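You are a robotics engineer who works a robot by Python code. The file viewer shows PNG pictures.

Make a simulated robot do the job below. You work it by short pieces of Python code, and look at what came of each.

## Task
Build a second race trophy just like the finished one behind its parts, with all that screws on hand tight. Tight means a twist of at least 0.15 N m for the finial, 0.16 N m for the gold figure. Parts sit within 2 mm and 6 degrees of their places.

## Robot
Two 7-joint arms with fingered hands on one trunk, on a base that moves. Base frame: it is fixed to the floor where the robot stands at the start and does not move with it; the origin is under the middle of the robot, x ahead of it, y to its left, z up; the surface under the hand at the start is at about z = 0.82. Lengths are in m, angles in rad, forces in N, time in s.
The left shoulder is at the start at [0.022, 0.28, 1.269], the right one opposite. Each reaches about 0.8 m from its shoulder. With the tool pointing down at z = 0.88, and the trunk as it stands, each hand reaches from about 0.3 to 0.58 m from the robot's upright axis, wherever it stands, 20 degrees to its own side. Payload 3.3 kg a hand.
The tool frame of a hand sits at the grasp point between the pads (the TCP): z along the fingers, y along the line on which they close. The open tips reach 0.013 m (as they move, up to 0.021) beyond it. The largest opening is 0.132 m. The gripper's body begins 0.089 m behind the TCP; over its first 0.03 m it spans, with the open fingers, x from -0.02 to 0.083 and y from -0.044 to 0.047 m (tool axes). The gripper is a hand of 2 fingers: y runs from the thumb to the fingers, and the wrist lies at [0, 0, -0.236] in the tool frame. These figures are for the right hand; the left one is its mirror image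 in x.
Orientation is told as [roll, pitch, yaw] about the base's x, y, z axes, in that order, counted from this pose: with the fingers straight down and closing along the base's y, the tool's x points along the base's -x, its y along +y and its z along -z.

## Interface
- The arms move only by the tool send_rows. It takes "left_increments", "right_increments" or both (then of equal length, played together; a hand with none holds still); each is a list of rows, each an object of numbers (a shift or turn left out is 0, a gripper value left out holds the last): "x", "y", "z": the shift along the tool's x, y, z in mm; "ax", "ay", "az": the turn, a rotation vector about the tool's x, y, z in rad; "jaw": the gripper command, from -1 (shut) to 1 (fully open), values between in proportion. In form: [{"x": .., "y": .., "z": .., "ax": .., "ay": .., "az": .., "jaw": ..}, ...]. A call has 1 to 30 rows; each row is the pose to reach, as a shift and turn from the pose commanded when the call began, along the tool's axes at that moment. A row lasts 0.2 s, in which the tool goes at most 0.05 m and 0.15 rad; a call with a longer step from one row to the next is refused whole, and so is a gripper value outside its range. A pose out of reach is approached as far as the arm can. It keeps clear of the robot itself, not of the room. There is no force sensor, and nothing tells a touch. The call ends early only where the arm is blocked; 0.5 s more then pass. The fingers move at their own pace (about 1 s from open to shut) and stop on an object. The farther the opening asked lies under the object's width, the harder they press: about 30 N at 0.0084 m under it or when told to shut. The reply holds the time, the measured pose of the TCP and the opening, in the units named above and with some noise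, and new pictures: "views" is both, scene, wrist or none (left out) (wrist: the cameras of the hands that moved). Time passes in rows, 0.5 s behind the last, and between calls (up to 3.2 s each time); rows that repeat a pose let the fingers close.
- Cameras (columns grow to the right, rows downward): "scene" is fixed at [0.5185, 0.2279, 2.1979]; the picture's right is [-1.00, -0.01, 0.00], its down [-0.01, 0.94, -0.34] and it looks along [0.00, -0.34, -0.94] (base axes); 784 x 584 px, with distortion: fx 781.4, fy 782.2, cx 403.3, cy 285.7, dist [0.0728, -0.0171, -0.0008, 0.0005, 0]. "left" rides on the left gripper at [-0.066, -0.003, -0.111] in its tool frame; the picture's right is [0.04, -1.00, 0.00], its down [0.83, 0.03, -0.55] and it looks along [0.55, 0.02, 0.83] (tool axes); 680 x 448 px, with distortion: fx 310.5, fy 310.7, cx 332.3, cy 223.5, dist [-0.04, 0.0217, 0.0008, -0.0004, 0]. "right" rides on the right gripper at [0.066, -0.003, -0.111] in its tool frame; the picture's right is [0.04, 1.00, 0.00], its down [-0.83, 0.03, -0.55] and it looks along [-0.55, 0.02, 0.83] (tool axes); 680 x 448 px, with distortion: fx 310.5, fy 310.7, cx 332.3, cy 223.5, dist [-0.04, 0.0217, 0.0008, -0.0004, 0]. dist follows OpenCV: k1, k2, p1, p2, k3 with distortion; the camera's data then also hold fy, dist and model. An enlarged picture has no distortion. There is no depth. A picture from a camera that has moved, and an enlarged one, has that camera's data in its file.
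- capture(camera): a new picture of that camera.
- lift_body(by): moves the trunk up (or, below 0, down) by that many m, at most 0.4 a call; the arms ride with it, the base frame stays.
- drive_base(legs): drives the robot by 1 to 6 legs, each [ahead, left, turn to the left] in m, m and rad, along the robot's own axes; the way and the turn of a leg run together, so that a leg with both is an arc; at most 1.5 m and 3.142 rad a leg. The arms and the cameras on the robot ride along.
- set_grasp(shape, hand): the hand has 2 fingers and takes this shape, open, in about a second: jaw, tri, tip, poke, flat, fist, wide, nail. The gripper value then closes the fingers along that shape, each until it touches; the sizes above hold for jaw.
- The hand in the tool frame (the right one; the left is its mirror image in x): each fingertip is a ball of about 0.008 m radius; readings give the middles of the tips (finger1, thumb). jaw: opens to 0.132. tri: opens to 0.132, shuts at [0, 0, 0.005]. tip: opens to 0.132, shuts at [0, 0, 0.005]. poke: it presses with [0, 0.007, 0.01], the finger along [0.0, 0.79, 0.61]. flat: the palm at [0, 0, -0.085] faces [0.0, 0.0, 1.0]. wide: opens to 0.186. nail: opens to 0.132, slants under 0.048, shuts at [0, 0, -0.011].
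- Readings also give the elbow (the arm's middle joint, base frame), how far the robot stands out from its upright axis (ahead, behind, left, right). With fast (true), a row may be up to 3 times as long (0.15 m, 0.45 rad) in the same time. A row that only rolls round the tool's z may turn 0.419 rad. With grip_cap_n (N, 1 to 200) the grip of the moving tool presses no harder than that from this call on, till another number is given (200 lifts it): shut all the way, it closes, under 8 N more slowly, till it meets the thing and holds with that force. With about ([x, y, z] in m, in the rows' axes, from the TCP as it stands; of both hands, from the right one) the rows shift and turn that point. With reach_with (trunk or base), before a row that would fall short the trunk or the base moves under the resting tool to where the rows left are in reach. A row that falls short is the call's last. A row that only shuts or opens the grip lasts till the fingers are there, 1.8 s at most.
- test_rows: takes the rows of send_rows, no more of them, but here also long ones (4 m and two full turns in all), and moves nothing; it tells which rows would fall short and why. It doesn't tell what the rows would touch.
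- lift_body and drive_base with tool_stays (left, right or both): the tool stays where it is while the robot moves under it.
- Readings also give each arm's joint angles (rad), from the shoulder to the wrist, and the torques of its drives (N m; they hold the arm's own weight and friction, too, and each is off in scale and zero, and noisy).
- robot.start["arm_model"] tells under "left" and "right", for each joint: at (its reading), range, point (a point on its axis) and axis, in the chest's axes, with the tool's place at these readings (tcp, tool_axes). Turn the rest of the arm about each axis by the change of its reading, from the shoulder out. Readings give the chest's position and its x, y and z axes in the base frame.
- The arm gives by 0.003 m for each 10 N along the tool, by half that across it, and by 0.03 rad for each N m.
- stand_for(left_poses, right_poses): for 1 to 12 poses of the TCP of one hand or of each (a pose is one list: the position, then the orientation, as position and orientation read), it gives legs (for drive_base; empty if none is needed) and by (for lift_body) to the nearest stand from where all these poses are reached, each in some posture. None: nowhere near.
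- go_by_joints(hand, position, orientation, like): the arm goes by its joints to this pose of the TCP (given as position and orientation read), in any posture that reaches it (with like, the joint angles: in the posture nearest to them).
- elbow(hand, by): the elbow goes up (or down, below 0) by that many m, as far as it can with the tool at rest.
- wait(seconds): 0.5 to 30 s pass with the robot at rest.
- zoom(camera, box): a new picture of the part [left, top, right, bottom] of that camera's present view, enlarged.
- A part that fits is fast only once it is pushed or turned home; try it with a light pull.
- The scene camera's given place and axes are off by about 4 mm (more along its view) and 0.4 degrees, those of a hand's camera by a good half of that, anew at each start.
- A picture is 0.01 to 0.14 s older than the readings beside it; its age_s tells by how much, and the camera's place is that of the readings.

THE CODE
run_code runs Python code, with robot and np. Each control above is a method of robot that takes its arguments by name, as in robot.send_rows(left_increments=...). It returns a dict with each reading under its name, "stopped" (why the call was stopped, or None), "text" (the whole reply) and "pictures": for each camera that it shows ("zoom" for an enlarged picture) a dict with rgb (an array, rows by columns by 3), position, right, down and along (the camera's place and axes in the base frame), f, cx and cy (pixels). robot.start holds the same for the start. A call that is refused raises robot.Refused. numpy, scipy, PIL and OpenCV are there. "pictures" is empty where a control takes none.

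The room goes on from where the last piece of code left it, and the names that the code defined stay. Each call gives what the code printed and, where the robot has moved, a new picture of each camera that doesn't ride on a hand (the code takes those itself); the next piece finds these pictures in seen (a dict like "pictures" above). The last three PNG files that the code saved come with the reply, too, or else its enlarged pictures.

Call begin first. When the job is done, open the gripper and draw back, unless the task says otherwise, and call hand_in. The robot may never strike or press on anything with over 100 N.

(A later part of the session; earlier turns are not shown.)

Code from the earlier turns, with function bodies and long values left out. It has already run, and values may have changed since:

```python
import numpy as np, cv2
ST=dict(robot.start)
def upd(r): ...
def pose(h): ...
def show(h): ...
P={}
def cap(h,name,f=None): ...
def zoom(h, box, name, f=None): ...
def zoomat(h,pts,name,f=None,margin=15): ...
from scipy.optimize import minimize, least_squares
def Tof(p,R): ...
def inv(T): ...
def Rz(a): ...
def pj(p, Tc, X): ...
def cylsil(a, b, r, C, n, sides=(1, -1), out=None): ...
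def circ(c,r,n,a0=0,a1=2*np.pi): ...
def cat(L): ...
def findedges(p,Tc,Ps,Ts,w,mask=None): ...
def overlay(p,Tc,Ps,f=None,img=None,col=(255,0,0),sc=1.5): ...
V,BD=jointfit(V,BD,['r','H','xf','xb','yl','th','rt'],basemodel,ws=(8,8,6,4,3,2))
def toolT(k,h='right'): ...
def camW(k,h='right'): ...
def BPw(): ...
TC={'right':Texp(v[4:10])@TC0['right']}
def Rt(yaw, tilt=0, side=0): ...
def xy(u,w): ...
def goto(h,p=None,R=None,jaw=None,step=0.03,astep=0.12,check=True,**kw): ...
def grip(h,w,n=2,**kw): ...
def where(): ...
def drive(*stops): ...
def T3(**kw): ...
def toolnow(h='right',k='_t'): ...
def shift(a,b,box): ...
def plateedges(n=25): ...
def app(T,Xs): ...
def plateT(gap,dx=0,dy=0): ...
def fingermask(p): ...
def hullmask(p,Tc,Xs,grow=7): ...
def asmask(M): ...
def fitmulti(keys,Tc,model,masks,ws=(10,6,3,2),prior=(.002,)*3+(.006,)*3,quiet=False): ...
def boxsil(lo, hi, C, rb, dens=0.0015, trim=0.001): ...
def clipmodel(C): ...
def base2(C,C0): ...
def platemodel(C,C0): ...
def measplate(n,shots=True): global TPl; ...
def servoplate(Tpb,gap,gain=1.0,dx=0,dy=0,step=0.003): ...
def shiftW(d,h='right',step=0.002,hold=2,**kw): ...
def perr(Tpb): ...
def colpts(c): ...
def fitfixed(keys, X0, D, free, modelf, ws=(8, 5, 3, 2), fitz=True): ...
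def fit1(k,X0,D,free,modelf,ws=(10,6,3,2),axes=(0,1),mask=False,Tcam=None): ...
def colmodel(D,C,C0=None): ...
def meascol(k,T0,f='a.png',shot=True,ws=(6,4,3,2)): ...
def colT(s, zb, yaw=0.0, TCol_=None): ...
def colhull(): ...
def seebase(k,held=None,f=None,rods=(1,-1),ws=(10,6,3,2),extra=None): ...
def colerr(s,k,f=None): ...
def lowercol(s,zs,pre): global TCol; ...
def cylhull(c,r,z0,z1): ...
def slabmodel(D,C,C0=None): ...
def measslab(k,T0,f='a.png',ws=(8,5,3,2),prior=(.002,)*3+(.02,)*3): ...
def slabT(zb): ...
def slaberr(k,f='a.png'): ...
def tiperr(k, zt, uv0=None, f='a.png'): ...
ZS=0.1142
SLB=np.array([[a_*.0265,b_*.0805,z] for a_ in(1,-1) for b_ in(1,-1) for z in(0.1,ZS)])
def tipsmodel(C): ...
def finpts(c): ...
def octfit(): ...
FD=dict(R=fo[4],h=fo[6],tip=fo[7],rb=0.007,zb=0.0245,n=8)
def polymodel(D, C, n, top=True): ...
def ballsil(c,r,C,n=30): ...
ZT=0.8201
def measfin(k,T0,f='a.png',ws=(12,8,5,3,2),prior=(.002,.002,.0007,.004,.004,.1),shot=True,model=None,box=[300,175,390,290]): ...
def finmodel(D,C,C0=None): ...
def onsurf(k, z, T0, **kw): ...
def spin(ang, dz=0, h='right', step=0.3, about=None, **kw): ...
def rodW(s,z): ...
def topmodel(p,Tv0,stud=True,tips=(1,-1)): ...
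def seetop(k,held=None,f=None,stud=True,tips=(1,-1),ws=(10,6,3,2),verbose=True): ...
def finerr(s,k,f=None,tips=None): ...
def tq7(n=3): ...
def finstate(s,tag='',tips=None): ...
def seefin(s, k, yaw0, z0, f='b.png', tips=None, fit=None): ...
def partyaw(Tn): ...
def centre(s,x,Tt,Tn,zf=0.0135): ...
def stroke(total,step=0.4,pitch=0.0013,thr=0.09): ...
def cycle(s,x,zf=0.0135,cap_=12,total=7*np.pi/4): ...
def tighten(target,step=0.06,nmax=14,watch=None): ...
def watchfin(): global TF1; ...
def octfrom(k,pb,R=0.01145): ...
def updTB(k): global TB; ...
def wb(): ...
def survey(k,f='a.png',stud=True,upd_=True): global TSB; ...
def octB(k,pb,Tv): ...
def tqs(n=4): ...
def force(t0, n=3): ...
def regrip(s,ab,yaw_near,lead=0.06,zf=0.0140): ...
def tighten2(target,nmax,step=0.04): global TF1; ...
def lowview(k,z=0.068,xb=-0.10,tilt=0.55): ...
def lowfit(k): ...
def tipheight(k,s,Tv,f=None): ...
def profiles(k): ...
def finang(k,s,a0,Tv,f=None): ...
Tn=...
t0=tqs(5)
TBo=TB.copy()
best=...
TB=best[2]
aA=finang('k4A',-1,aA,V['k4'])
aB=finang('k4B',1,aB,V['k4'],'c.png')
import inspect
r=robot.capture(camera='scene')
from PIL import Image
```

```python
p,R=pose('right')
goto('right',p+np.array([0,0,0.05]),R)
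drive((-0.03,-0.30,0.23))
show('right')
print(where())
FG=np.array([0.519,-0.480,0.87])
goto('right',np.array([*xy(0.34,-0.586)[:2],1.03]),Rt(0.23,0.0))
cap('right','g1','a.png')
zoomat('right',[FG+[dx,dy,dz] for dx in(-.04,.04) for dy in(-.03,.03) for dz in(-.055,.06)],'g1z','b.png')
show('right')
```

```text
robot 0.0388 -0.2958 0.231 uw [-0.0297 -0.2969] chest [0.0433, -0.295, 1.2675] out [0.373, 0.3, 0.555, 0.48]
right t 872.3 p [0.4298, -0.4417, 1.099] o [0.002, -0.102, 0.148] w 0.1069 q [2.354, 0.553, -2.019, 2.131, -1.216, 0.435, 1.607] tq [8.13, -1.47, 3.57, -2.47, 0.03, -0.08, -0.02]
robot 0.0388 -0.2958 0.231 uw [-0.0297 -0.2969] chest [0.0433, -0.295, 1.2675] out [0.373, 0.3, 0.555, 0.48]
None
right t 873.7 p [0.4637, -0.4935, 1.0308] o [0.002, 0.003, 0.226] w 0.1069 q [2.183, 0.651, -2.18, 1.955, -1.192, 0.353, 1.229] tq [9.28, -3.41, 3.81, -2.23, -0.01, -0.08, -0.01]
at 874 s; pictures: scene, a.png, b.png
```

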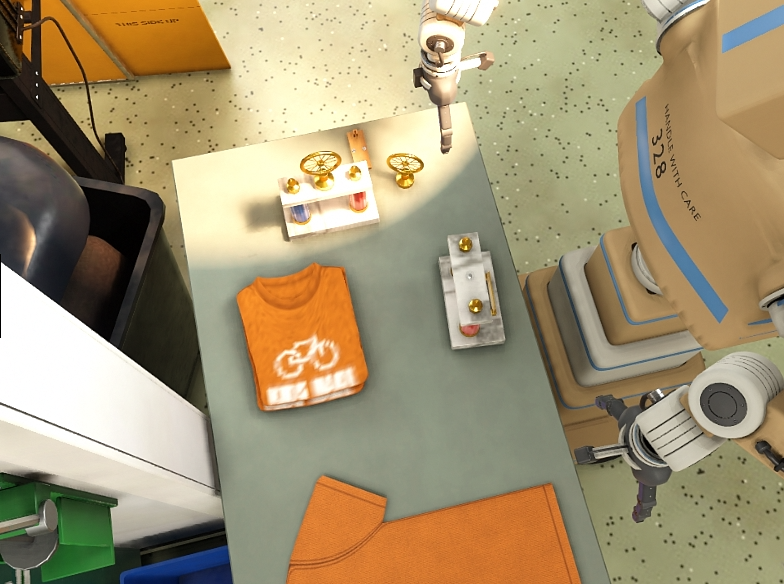

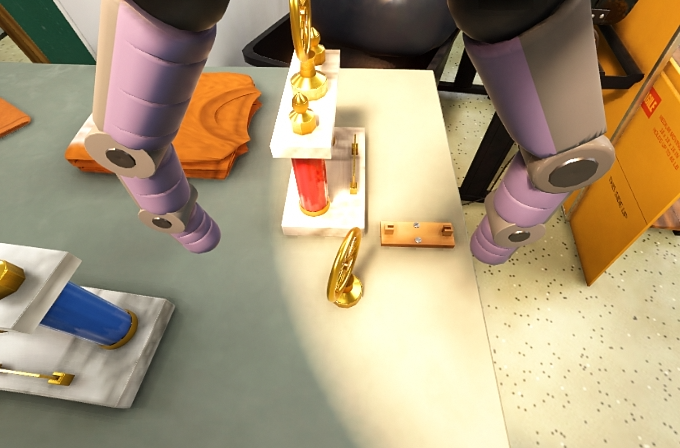

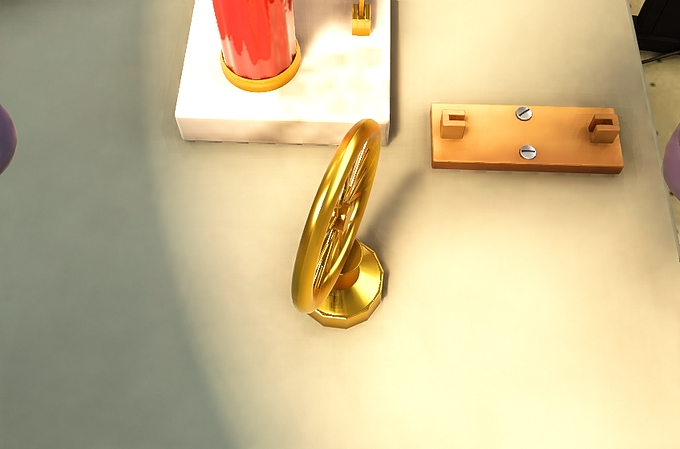

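```python
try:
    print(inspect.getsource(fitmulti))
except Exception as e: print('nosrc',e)
goto('right',np.array([0.512,-0.515,1.0]),Rt(1.47,0.0))
cap('right','g2','a.png')
zoomat('right',[FG+[dx,dy,dz] for dx in(-.04,.04) for dy in(-.02,.02) for dz in(-.055,.06)],'g2z','b.png')
show('right')
import dis
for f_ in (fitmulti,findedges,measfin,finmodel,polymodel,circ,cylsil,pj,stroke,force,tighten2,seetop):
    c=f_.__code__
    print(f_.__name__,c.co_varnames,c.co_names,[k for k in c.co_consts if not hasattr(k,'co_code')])
print(FD); print(P['g2z'].keys())
```

```text
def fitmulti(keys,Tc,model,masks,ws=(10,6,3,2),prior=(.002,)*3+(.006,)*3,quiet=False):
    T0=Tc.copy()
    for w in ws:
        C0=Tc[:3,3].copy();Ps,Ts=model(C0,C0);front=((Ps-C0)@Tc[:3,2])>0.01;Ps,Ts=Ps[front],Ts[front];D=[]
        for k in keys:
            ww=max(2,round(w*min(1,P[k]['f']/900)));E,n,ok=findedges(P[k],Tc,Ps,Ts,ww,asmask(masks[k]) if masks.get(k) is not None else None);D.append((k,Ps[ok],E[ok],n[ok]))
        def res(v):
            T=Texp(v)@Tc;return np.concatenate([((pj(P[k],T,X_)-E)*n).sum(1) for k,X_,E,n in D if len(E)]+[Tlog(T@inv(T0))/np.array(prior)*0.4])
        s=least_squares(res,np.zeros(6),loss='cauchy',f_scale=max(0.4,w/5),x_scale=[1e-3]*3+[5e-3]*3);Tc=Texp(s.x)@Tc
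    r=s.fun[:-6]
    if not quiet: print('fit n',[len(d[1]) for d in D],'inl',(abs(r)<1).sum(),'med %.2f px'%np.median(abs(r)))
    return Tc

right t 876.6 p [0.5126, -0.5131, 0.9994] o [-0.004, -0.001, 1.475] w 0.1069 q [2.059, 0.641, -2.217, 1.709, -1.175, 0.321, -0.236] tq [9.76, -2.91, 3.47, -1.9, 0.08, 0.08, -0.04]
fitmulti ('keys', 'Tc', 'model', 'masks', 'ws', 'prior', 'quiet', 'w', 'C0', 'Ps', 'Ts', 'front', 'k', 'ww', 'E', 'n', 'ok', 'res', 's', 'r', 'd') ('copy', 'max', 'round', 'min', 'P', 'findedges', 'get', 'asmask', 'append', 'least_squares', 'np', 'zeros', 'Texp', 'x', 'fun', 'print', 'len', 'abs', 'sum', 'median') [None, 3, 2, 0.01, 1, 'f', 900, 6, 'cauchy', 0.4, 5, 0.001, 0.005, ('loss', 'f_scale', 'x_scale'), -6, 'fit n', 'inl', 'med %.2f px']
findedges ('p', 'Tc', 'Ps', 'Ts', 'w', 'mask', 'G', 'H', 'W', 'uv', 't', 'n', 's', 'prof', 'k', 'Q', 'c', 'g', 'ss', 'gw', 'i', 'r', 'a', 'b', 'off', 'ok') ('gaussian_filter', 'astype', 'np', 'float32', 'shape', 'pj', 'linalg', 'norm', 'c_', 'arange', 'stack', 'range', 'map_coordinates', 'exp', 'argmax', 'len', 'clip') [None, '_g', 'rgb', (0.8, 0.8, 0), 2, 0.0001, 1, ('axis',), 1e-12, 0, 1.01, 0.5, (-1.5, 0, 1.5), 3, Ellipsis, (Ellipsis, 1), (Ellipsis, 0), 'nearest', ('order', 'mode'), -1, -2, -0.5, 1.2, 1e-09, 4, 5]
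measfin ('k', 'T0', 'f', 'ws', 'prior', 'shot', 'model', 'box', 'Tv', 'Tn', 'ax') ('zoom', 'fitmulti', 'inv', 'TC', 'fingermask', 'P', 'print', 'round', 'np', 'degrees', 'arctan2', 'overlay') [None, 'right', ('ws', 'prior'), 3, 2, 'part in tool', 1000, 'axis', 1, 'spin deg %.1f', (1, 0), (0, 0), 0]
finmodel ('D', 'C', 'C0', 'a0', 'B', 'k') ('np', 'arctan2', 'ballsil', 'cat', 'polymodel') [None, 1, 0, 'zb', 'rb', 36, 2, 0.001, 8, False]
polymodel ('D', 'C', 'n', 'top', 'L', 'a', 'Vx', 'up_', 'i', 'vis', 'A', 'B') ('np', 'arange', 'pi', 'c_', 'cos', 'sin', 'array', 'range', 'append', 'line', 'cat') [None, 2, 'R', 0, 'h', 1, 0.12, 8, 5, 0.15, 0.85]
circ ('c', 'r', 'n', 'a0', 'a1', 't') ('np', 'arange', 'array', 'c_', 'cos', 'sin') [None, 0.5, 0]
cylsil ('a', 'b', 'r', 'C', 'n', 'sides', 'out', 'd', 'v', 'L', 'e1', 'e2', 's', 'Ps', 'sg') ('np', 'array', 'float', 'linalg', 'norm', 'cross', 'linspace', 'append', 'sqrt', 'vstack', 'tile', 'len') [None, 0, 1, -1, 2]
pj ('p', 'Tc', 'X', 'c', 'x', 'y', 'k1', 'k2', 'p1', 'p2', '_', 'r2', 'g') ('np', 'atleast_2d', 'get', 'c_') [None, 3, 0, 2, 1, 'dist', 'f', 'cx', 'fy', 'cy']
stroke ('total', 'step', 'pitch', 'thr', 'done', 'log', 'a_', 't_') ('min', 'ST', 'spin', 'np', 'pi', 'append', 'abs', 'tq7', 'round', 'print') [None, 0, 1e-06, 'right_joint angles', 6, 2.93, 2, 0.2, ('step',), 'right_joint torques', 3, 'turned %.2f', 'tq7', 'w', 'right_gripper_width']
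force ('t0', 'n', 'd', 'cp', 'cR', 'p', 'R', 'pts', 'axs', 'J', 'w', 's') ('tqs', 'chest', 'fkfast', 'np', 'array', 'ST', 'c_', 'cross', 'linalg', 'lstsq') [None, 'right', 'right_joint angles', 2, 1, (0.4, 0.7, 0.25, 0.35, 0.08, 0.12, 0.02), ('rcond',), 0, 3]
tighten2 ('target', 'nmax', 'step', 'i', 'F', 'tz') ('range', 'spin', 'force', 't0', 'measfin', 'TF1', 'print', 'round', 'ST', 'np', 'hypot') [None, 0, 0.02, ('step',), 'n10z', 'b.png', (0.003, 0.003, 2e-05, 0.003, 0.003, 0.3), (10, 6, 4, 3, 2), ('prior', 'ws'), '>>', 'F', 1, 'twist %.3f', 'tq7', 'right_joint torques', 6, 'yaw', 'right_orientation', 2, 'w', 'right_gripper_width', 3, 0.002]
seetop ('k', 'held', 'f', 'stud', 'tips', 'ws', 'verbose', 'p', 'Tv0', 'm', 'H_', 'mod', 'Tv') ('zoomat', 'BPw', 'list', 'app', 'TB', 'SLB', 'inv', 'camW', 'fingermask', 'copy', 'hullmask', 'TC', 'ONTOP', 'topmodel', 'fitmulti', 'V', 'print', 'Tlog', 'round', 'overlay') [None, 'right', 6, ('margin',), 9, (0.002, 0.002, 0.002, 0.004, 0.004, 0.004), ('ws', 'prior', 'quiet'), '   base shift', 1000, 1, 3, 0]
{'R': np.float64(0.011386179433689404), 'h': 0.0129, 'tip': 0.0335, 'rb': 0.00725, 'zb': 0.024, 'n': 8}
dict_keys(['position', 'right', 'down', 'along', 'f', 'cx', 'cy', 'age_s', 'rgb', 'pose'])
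at 877 s; pictures: scene, a.png, b.png
```

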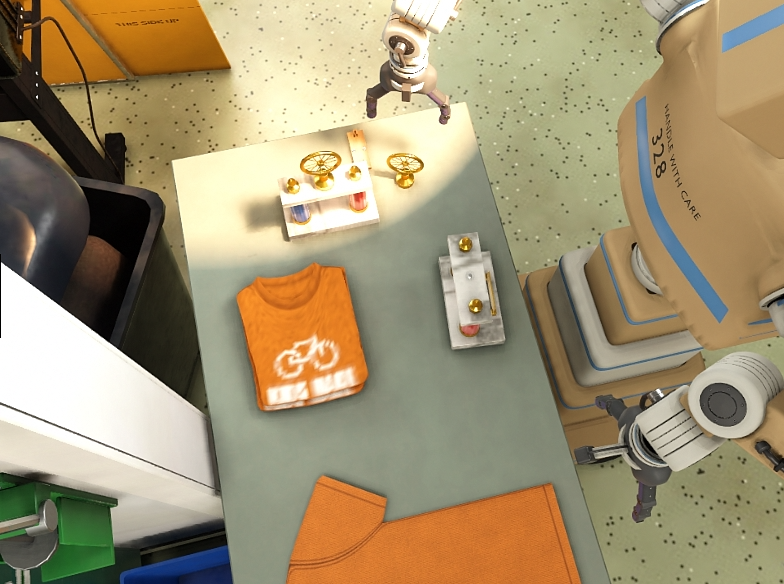

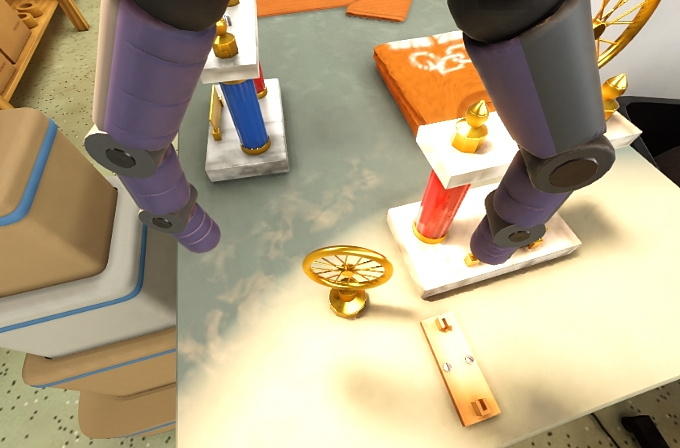

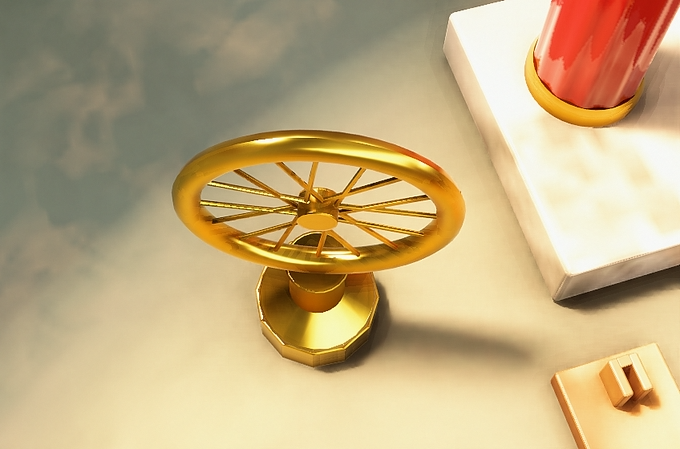

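```python
GD=dict(Rm=0.032,rt=0.0035,zc=0.070,R=0.018,h=0.009,rs=0.008,ph=0.0)
def torsil(D,C,n=48,sides=(1,-1)):
    th=(np.arange(n)+.5)*2*np.pi/n;er=np.c_[np.cos(th),0*th,np.sin(th)];t=np.c_[-np.sin(th),0*th,np.cos(th)];ey=np.array([0,1.,0])
    c=np.array([0,0,D['zc']])+D['Rm']*er;v=C-c;a=(v*er).sum(1);b=v[:,1];L=np.hypot(a,b);al=np.arctan2(b,a);be=np.arccos(np.clip(D['rt']/L,-1,1));out=[]
    for s_ in sides:
        g=al+s_*be;out.append((c+D['rt']*(np.cos(g)[:,None]*er+np.sin(g)[:,None]*ey),t))
    return cat(out)
def footm(D,C):
    Rp_=Rz(D['ph']);Ps,Ts=polymodel(D,Rp_.T@C,12,False);return Ps@Rp_.T,Ts@Rp_.T
def figmodel(D,C,C0=None,stem=True):
    L=[torsil(D,C),footm(D,C)]
    if stem: L.append(cylsil([0,0,0.024],[0,0,0.031],D['rs'],C,5))
    return cat(L)
TG=Tof([0.519,-0.480,ZT],Rz(-0.1))
for k,f in(('g1z','a.png'),('g2z','b.png')):
    Tc=inv(TG)@camW(k);overlay(P[k],Tc,figmodel(GD,Tc[:3,3])[0],f)
print(T3(g1z=(343,213),g2z=(319,207)))
```

```text
(array([ 0.517 , -0.4796,  0.8906]), [0.42, 0.42])
at 877 s; pictures: a.png, b.png
```

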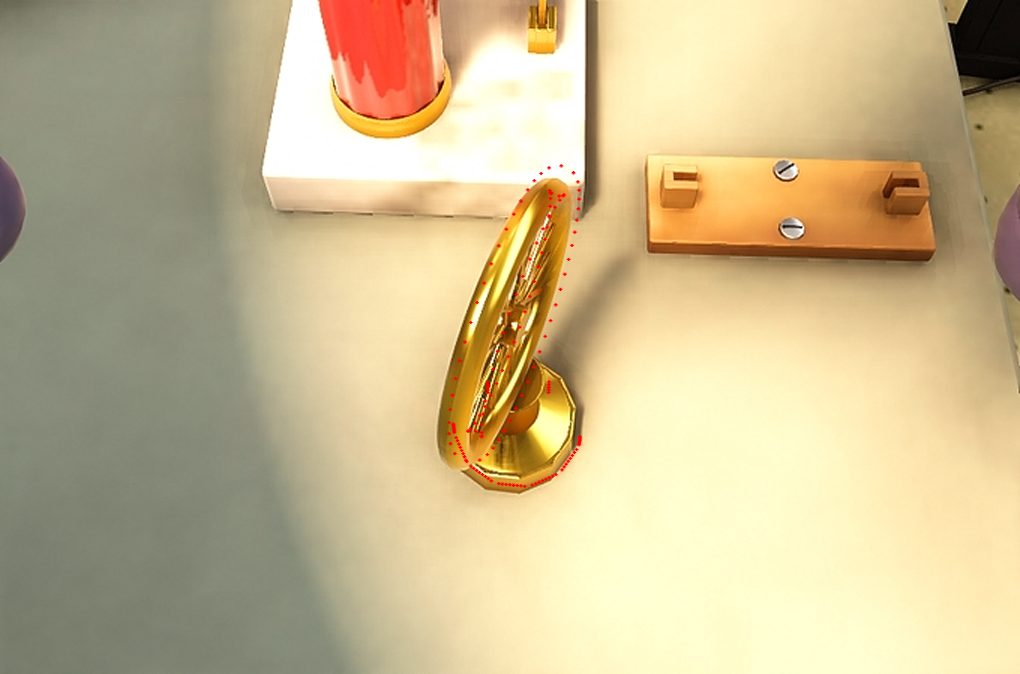

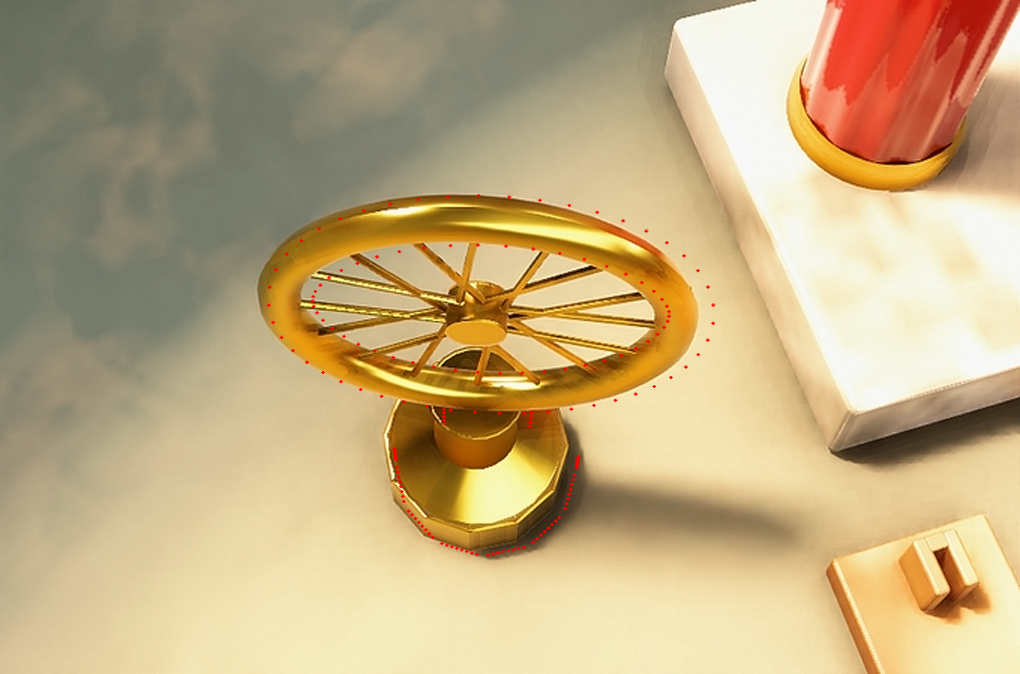

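```python
def fitfig(keys,X,D,free,ws=(8,5,3,2)):
    X=np.array(X,float);D=dict(D);off={k:np.zeros(3) for k in keys}
    for w in ws:
        dat=[]
        for k in keys:
            Tc=inv(Tof([X[0],X[1],ZT]+off[k],Rz(X[2])))@camW(k);Ps,Ts=figmodel(D,Tc[:3,3]);E,n,ok=findedges(P[k],Tc,Ps,Ts,w);dat.append((k,Tc[:3,3],E,n,ok))
        def res(v):
            d=dict(D);d.update({m:D[m]+v[3+i] for i,m in enumerate(free)});out=[]
            for j,(k,C,E,n,ok) in enumerate(dat):
                o=off[k]+v[3+len(free)+3*j:][:3];Tc=inv(Tof([X[0]+v[0],X[1]+v[1],ZT]+o,Rz(X[2]+v[2])))@camW(k)
                Ps=figmodel(d,C)[0]
                out+=[((pj(P[k],Tc,Ps)-E)*n).sum(1)[ok] if len(Ps)==len(E) else np.ones(ok.sum())*9,o/0.0005*0.6]
            return np.concatenate(out)
        s=least_squares(res,np.zeros(3+len(free)+3*len(keys)),loss='cauchy',f_scale=max(.5,w/4),x_scale=1e-3)
        X+=s.x[:3];D.update({m:D[m]+s.x[3+i] for i,m in enumerate(free)})
        for j,k in enumerate(keys): off[k]=off[k]+s.x[3+len(free)+3*j:][:3]
    print(X,{m:round(float(x)*1000,2) for m,x in D.items()},{k:(o*1000).round(2) for k,o in off.items()},'med',np.median(abs(s.fun)).round(2),'inl',(abs(s.fun)<1).sum(),len(s.fun))
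    return X,D,off
for ph in (0,np.pi/12):
    GD['ph']=ph
    X,D,off=fitfig(['g1z','g2z'],[0.517,-0.4796,-0.1],GD,['Rm','rt','zc','R'])
    ims=[]
    for k in('g1z','g2z'):
        Tc=inv(Tof([X[0],X[1],ZT]+off[k],Rz(X[2])))@camW(k);ims.append(overlay(P[k],Tc,figmodel(D,Tc[:3,3])[0],sc=2.5)[250:1000,(600 if k=='g1z' else 400):(1100 if k=='g1z' else 1200)])
    Image.fromarray(np.hstack(ims)).save('a.png' if ph==0 else 'b.png')
```

```text
[ 0.5166 -0.4789 -0.1193] {'Rm': 31.83, 'rt': 3.35, 'zc': 69.52, 'R': 17.76, 'h': 9.0, 'rs': 8.0, 'ph': 0.0} {'g1z': array([-0.26,  0.31, -0.04]), 'g2z': array([ 0.26, -0.31, -0.13])} med 0.31 inl 246 281
[ 0.5154 -0.4795 -0.1205] {'Rm': 31.61, 'rt': 3.33, 'zc': 72.23, 'R': 16.82, 'h': 9.0, 'rs': 8.0, 'ph': 261.8} {'g1z': array([-0.12,  0.52, -0.03]), 'g2z': array([ 1.47, -0.34, -1.39])} med 0.43 inl 202 249
at 877 s; pictures: a.png, b.png
```

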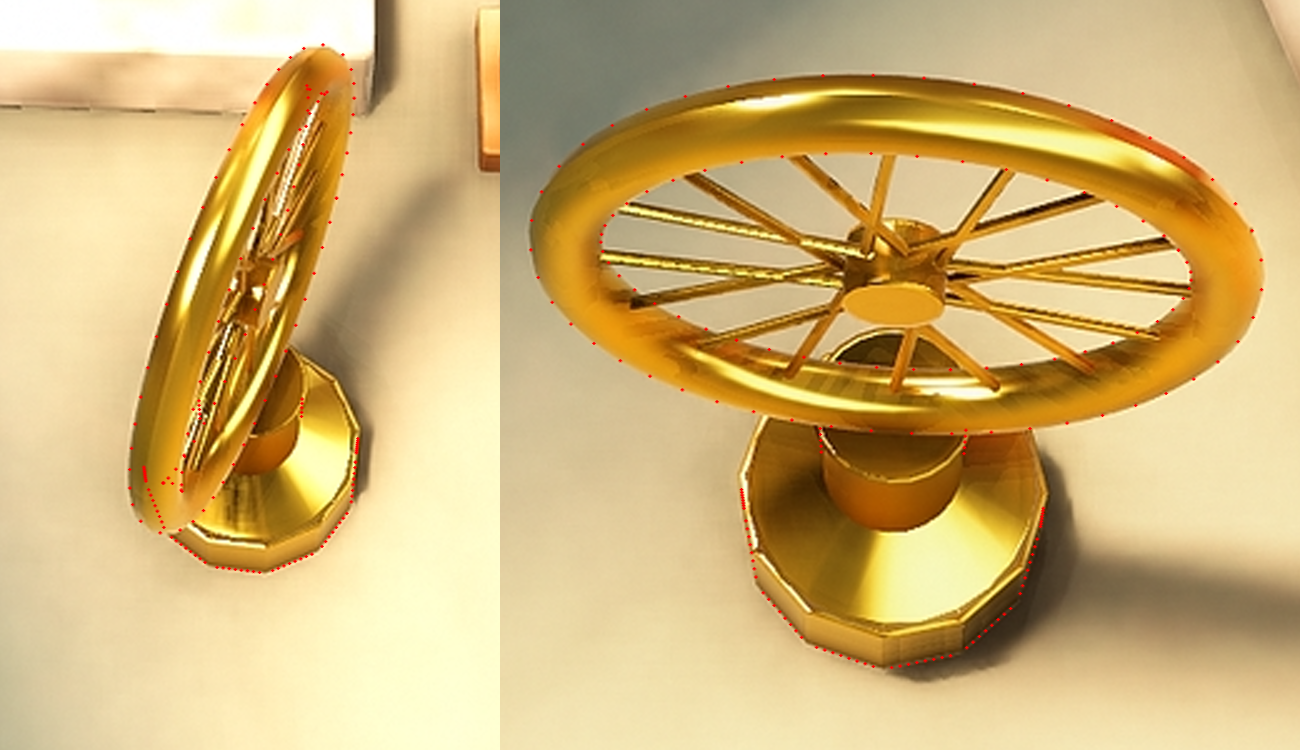

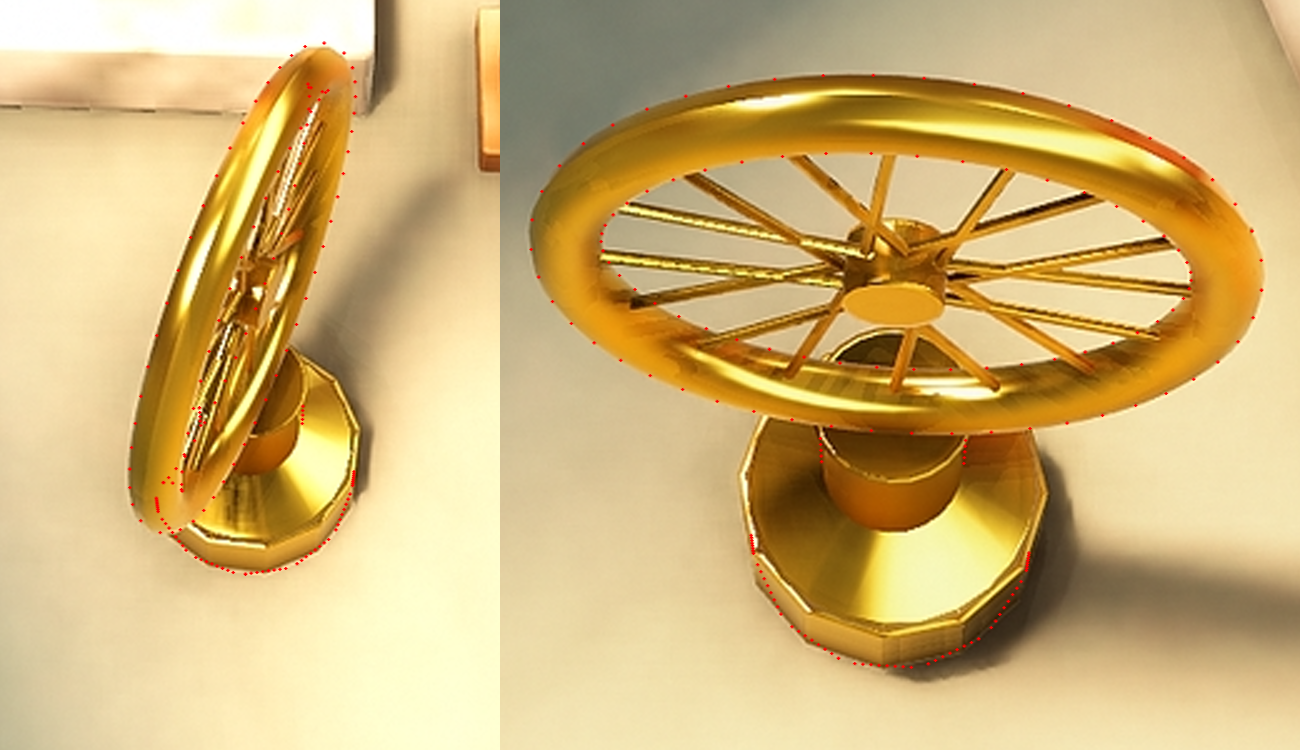

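```python
GD.update(Rm=0.03183,rt=0.00335,zc=0.06952,R=0.01776,ph=0.0,h=0.009)
TG=Tof([0.5166,-0.4789,ZT],Rz(-0.1193))
GH=np.array([[dx,dy,dz] for dx in(-.036,.036) for dy in(-.005,.005) for dz in(.034,.106)]+[[dx,dy,0] for dx in(-.019,.019) for dy in(-.019,.019)])
def boxfor(Ttool,pts,margin=8):
    uv=pj(P['g2'],TC['right'],app(Ttool,pts));lo=np.maximum(uv.min(0)-margin,0);hi=np.minimum(uv.max(0)+margin,[679,447]);return [lo[0],lo[1],hi[0],hi[1]]
def measfig(k,T0,f='a.png',ws=(10,6,4,3,2),prior=(.002,)*3+(.03,.03,.03),shot=True,quiet=False):
    if shot: zoom('right',boxfor(T0,GH),k)
    model=lambda C,C0:figmodel(GD,C)
    Tv=fitmulti([k],inv(T0)@TC['right'],model,{k:fingermask(P[k])},ws=ws,prior=prior,quiet=quiet)
    Tn=TC['right']@inv(Tv)
    if not quiet: print('foot in tool',(Tn[:3,3]*1000).round(2),'hub',(app(Tn,[0,0,GD['zc']])[0]*1000).round(2),'axis',(Tn[:2,2]*1000).round(1),'spin deg %.1f'%np.degrees(np.arctan2(Tn[1,0],Tn[0,0])))
    if f: overlay(P[k],Tv,model(Tv[:3,3],0)[0],f)
    return Tn
gy=-0.1193+np.pi/2
grip('right',0.092)
goto('right',TG[:3,3]+[0,0,0.14],Rt(gy))
Tn=measfig('g3z',inv(toolnow())@TG,'a.png',prior=(.002,.002,.0005,.002,.002,.05))
TG1=toolT('g3z')@Tn;print(TG1[:3,3],np.arctan2(TG1[1,0],TG1[0,0]))
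goto('right',TG[:3,3]+[0,0,0.095],Rt(gy),step=0.01)
Tn=measfig('g4z',inv(toolnow())@TG,'b.png',prior=(.002,.002,.0005,.002,.002,.05))
TG1=toolT('g4z')@Tn;print(TG1[:3,3],np.arctan2(TG1[1,0],TG1[0,0]))
cap('right','g4','c.png');show('right')
```

```text
grip 0.0903 [[0.0001, 0.054, 0.0054], [0.0001, -0.0536, 0.0049]]
fit n [131] inl 122 med 0.33 px
foot in tool [ -0.24  -1.05 139.54] hub [-0.09 -0.98 70.02] axis [2.1 1.1] spin deg -90.0
[ 0.5181 -0.4794  0.8198] -0.11988881211379994
fit n [137] inl 125 med 0.32 px
foot in tool [-2.23 -0.48 95.82] hub [-2.09 -0.54 26.3 ] axis [ 1.9 -0.8] spin deg -90.0
[ 0.5181 -0.4785  0.8191] -0.11892576243657768
right t 880.3 p [0.5184, -0.4804, 0.9146] o [-0.001, 0.001, 1.452] w 0.0908 q [1.82, 0.534, -2.189, 1.587, -1.073, 0.194, -0.183] tq [10.47, -0.79, 3.54, -1.06, 0.07, -0.13, -0.02]
at 880 s; pictures: scene, a.png, b.png, c.png
```

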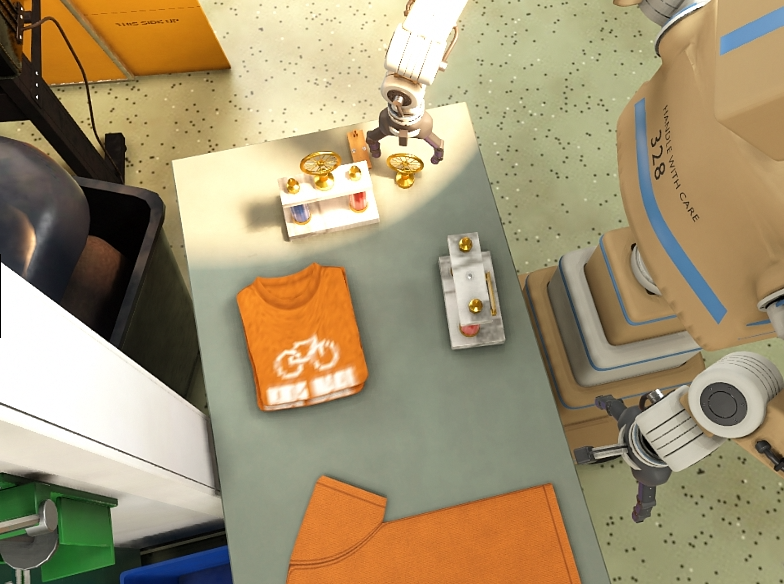

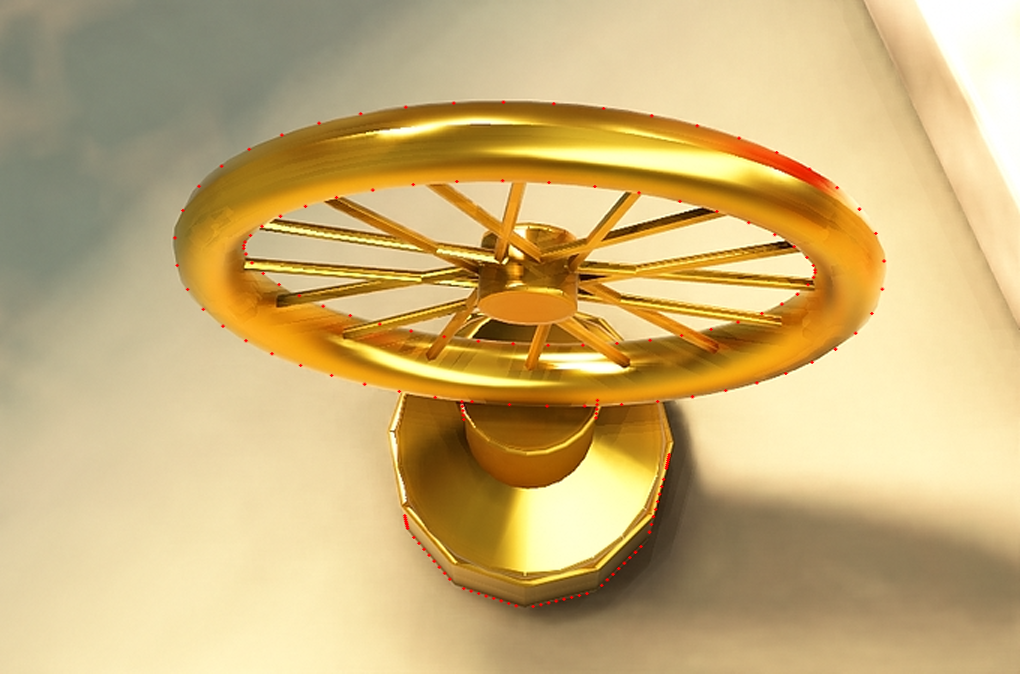

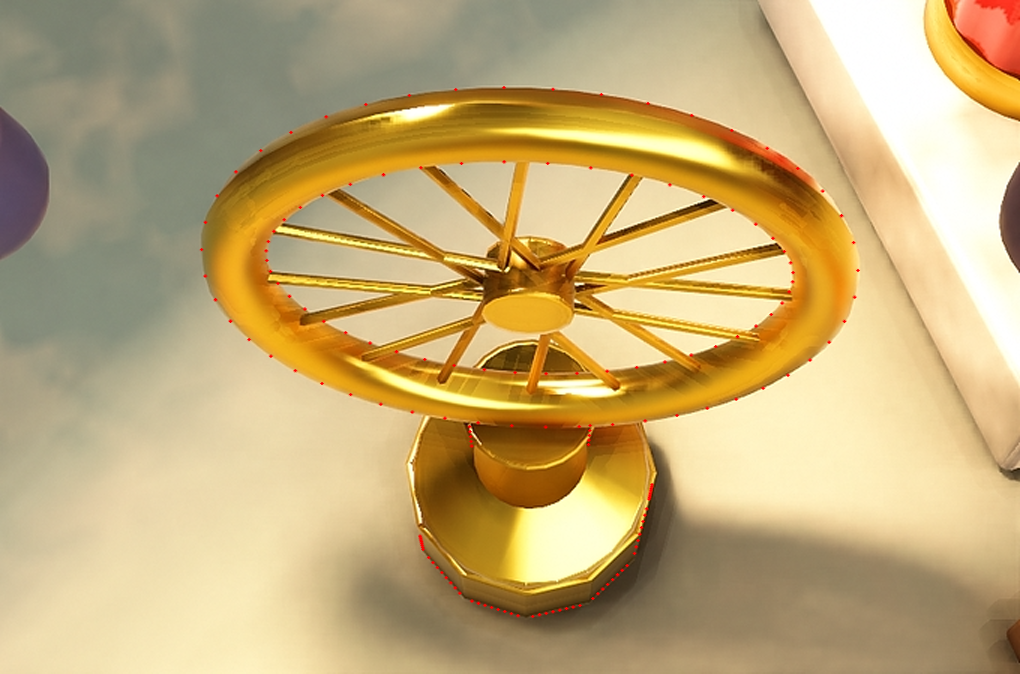

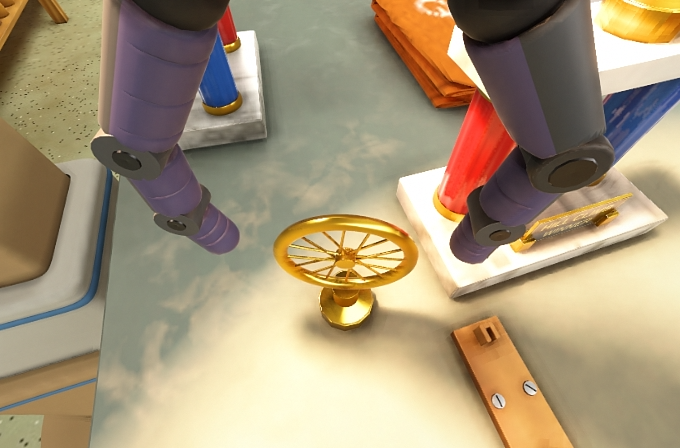

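```python
def centrefig(Tn,hubz=0.0045,n=4,prior=(.002,.002,.001,.002,.002,.05)):
    for i in range(n):
        hub=app(Tn,[0,0,GD['zc']])[0];d=hub-[0,0,hubz]
        if np.hypot(*d[:2])<0.0004 and abs(d[2])<0.0007: break
        d=d*(0.85 if np.linalg.norm(d)<0.004 else 1)
        shiftW(pose('right')[1]@d,step=0.004);Tn=Tn.copy();Tn[:3,3]-=d
        Tn=measfig('g5z',Tn,'a.png',prior=prior)
    return Tn
Tn=centrefig(Tn)
cap('right','g5','c.png');show('right')
```

```text
fit n [129] inl 121 med 0.30 px
foot in tool [ 0.36 -0.04 74.49] hub [ 0.48 -0.12  4.97] axis [ 1.8 -1.1] spin deg -89.9
fit n [136] inl 128 med 0.35 px
foot in tool [ 0.31 -0.1  74.56] hub [ 0.4  -0.21  5.04] axis [ 1.3 -1.5] spin deg -90.0
fit n [135] inl 124 med 0.40 px
foot in tool [-0.17  0.19 74.23] hub [-0.04 -0.03  4.71] axis [ 1.8 -3.2] spin deg -90.0
right t 883.4 p [0.5187, -0.478, 0.8946] o [-0.001, 0.001, 1.452] w 0.0908 q [1.765, 0.518, -2.196, 1.548, -1.038, 0.166, -0.195] tq [10.53, -0.57, 3.46, -1.33, 0.01, -0.01, -0.04]
at 883 s; pictures: scene, a.png, c.png
```

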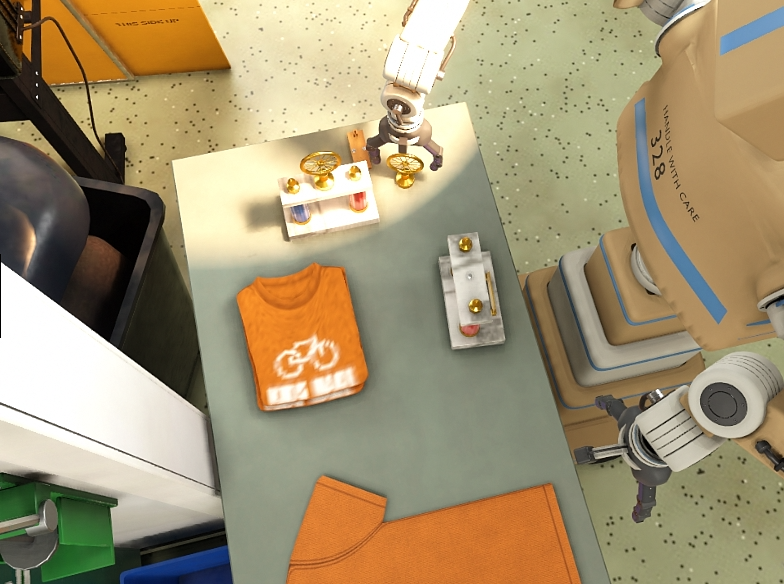

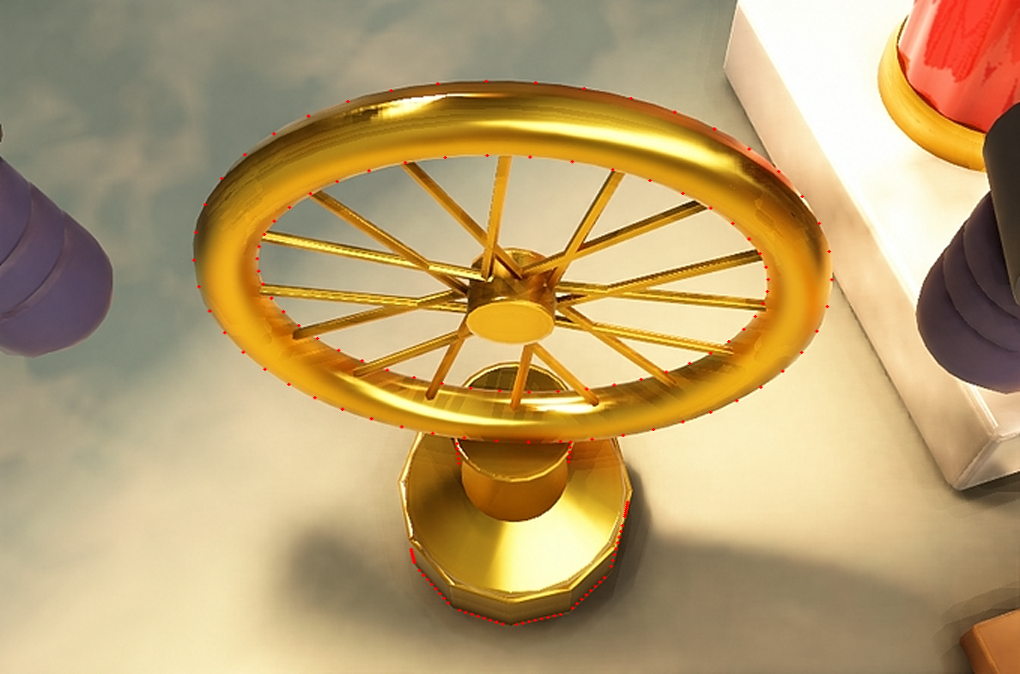

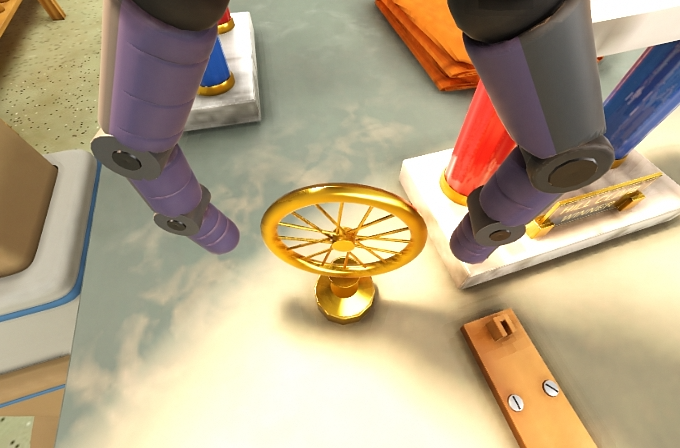

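```python
grip('right',0.077)
grip('right',0.0,n=3,grip_cap_n=7)
Tn=measfig('g6z',Tn,'a.png')
grip('right',0.0,n=3,grip_cap_n=20)
Tn=measfig('g6z',Tn,'b.png')
cap('right','g6','c.png');show('right')
```

```text
grip 0.0766 [[0.0006, 0.0461, 0.005], [-0.0001, -0.0471, 0.0046]]
grip 0.0657 [[-0.0001, 0.0413, 0.0056], [0.0, -0.042, 0.0056]]
fit n [112] inl 103 med 0.30 px
foot in tool [ 0.09  0.83 73.9 ] hub [ 0.01 -0.05  4.39] axis [ -1.1 -12.7] spin deg -89.9
grip 0.064 [[0.0006, 0.0401, 0.0054], [0.0007, -0.0415, 0.0054]]
fit n [121] inl 101 med 0.30 px
foot in tool [ 0.1   2.02 73.75] hub [-0.02  0.05  4.26] axis [ -1.7 -28.3] spin deg -90.0
right t 887.0 p [0.5187, -0.4779, 0.8946] o [-0.003, 0.001, 1.452] w 0.064 q [1.765, 0.518, -2.196, 1.55, -1.038, 0.166, -0.195] tq [10.5, -0.69, 3.58, -1.3, 0.01, 0.02, -0.05]
at 887 s; pictures: scene, a.png, b.png, c.png
```

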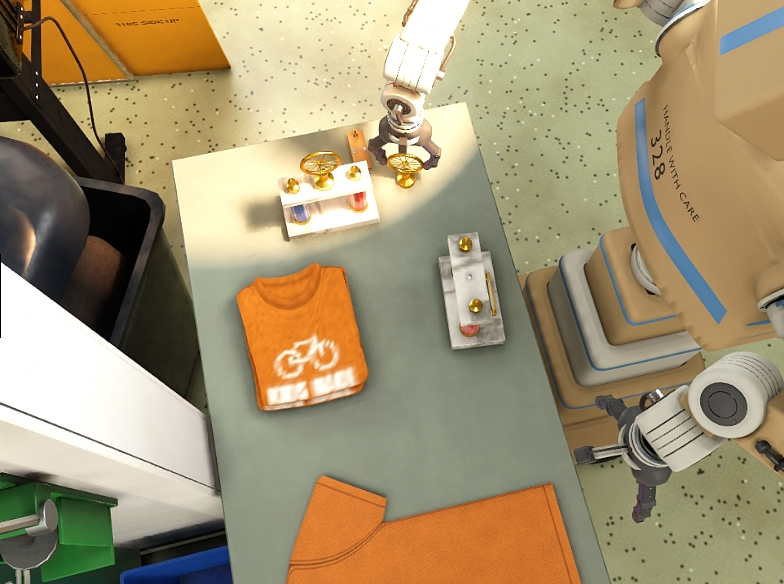

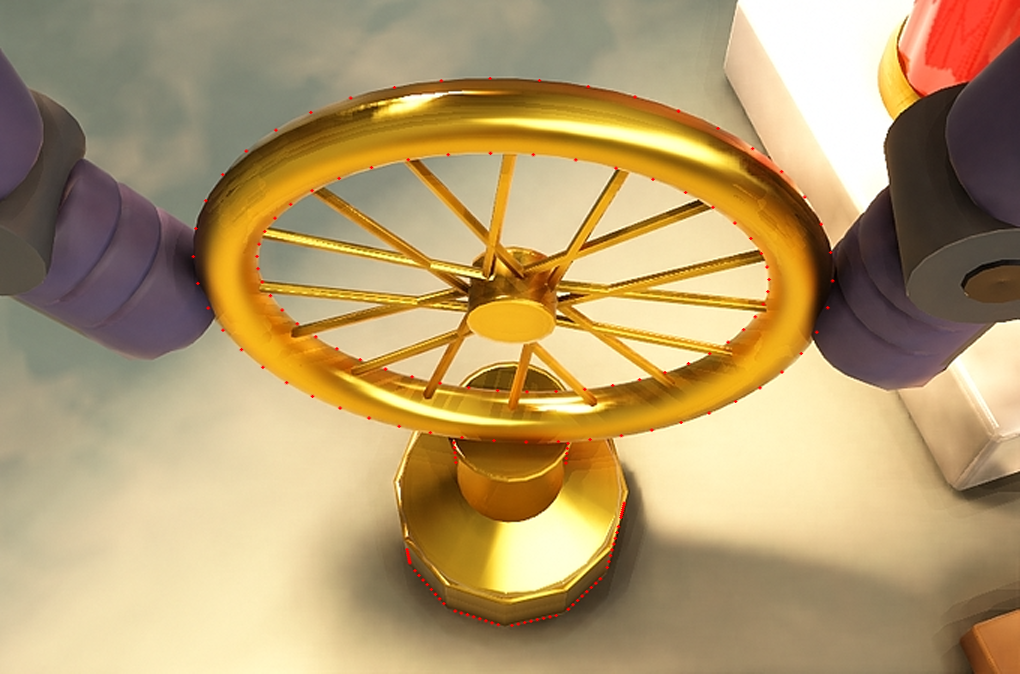

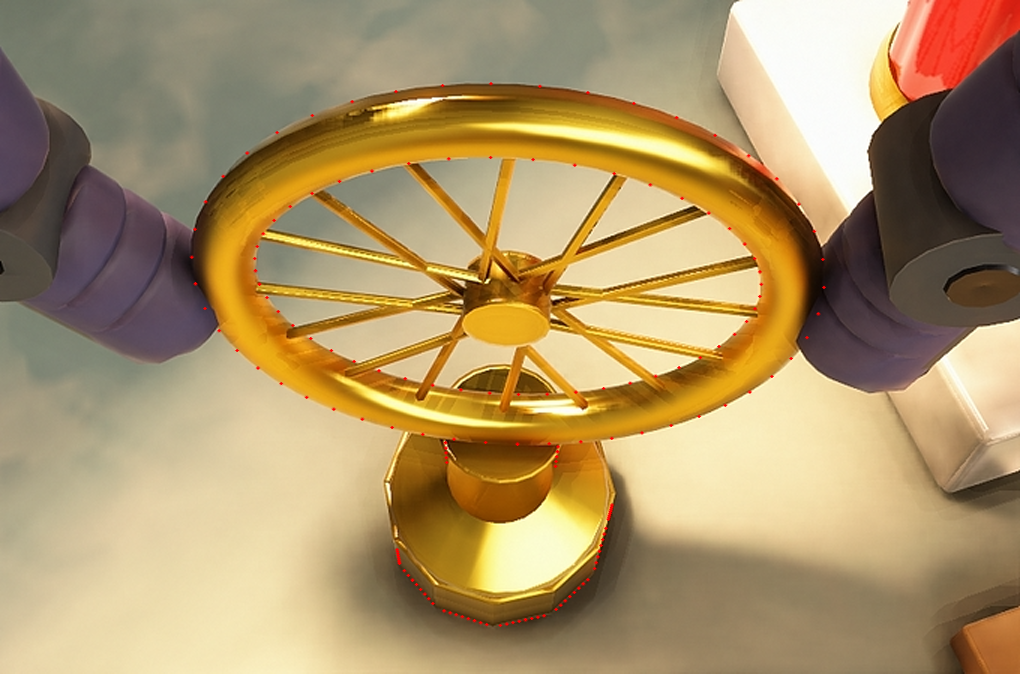

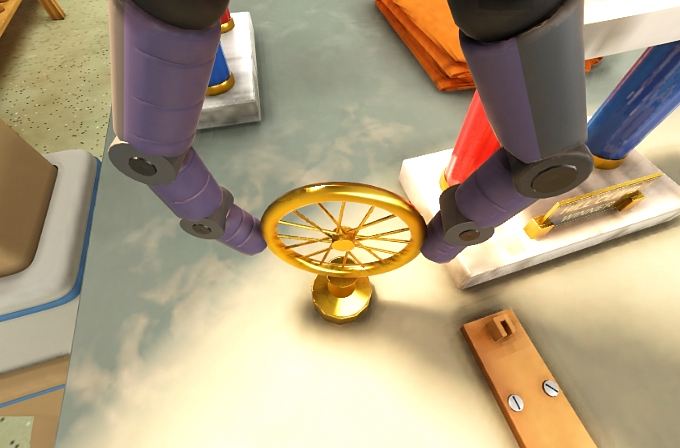

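```python
shiftW(np.array([0,0,0.012]),step=0.003)
Tn=measfig('g7z',Tn,'a.png')
upd(robot.wait(seconds=2))
Tn=measfig('g7z',Tn,'a.png')
shiftW(np.array([-0.015,0,0.04]),step=0.01)
Tn=measfig('g7z',Tn,'b.png')
show('right')
```

```text
fit n [129] inl 119 med 0.23 px
foot in tool [ 0.13  2.24 73.78] hub [-0.01  0.08  4.29] axis [ -2. -31.] spin deg -90.0
fit n [130] inl 124 med 0.24 px
foot in tool [ 0.11  2.24 73.93] hub [-0.09  0.05  4.44] axis [ -3.  -31.5] spin deg -90.0
fit n [123] inl 114 med 0.35 px
foot in tool [ 0.12  2.3  73.76] hub [0.03 0.13 4.27] axis [ -1.4 -31.2] spin deg -90.1
right t 891.8 p [0.5029, -0.478, 0.9449] o [-0.003, -0.001, 1.452] w 0.0639 q [1.887, 0.572, -2.142, 1.695, -1.14, 0.201, -0.127] tq [9.92, -1.85, 3.63, -1.87, 0.0, 0.1, -0.07]
at 892 s; pictures: scene, a.png, b.png
```

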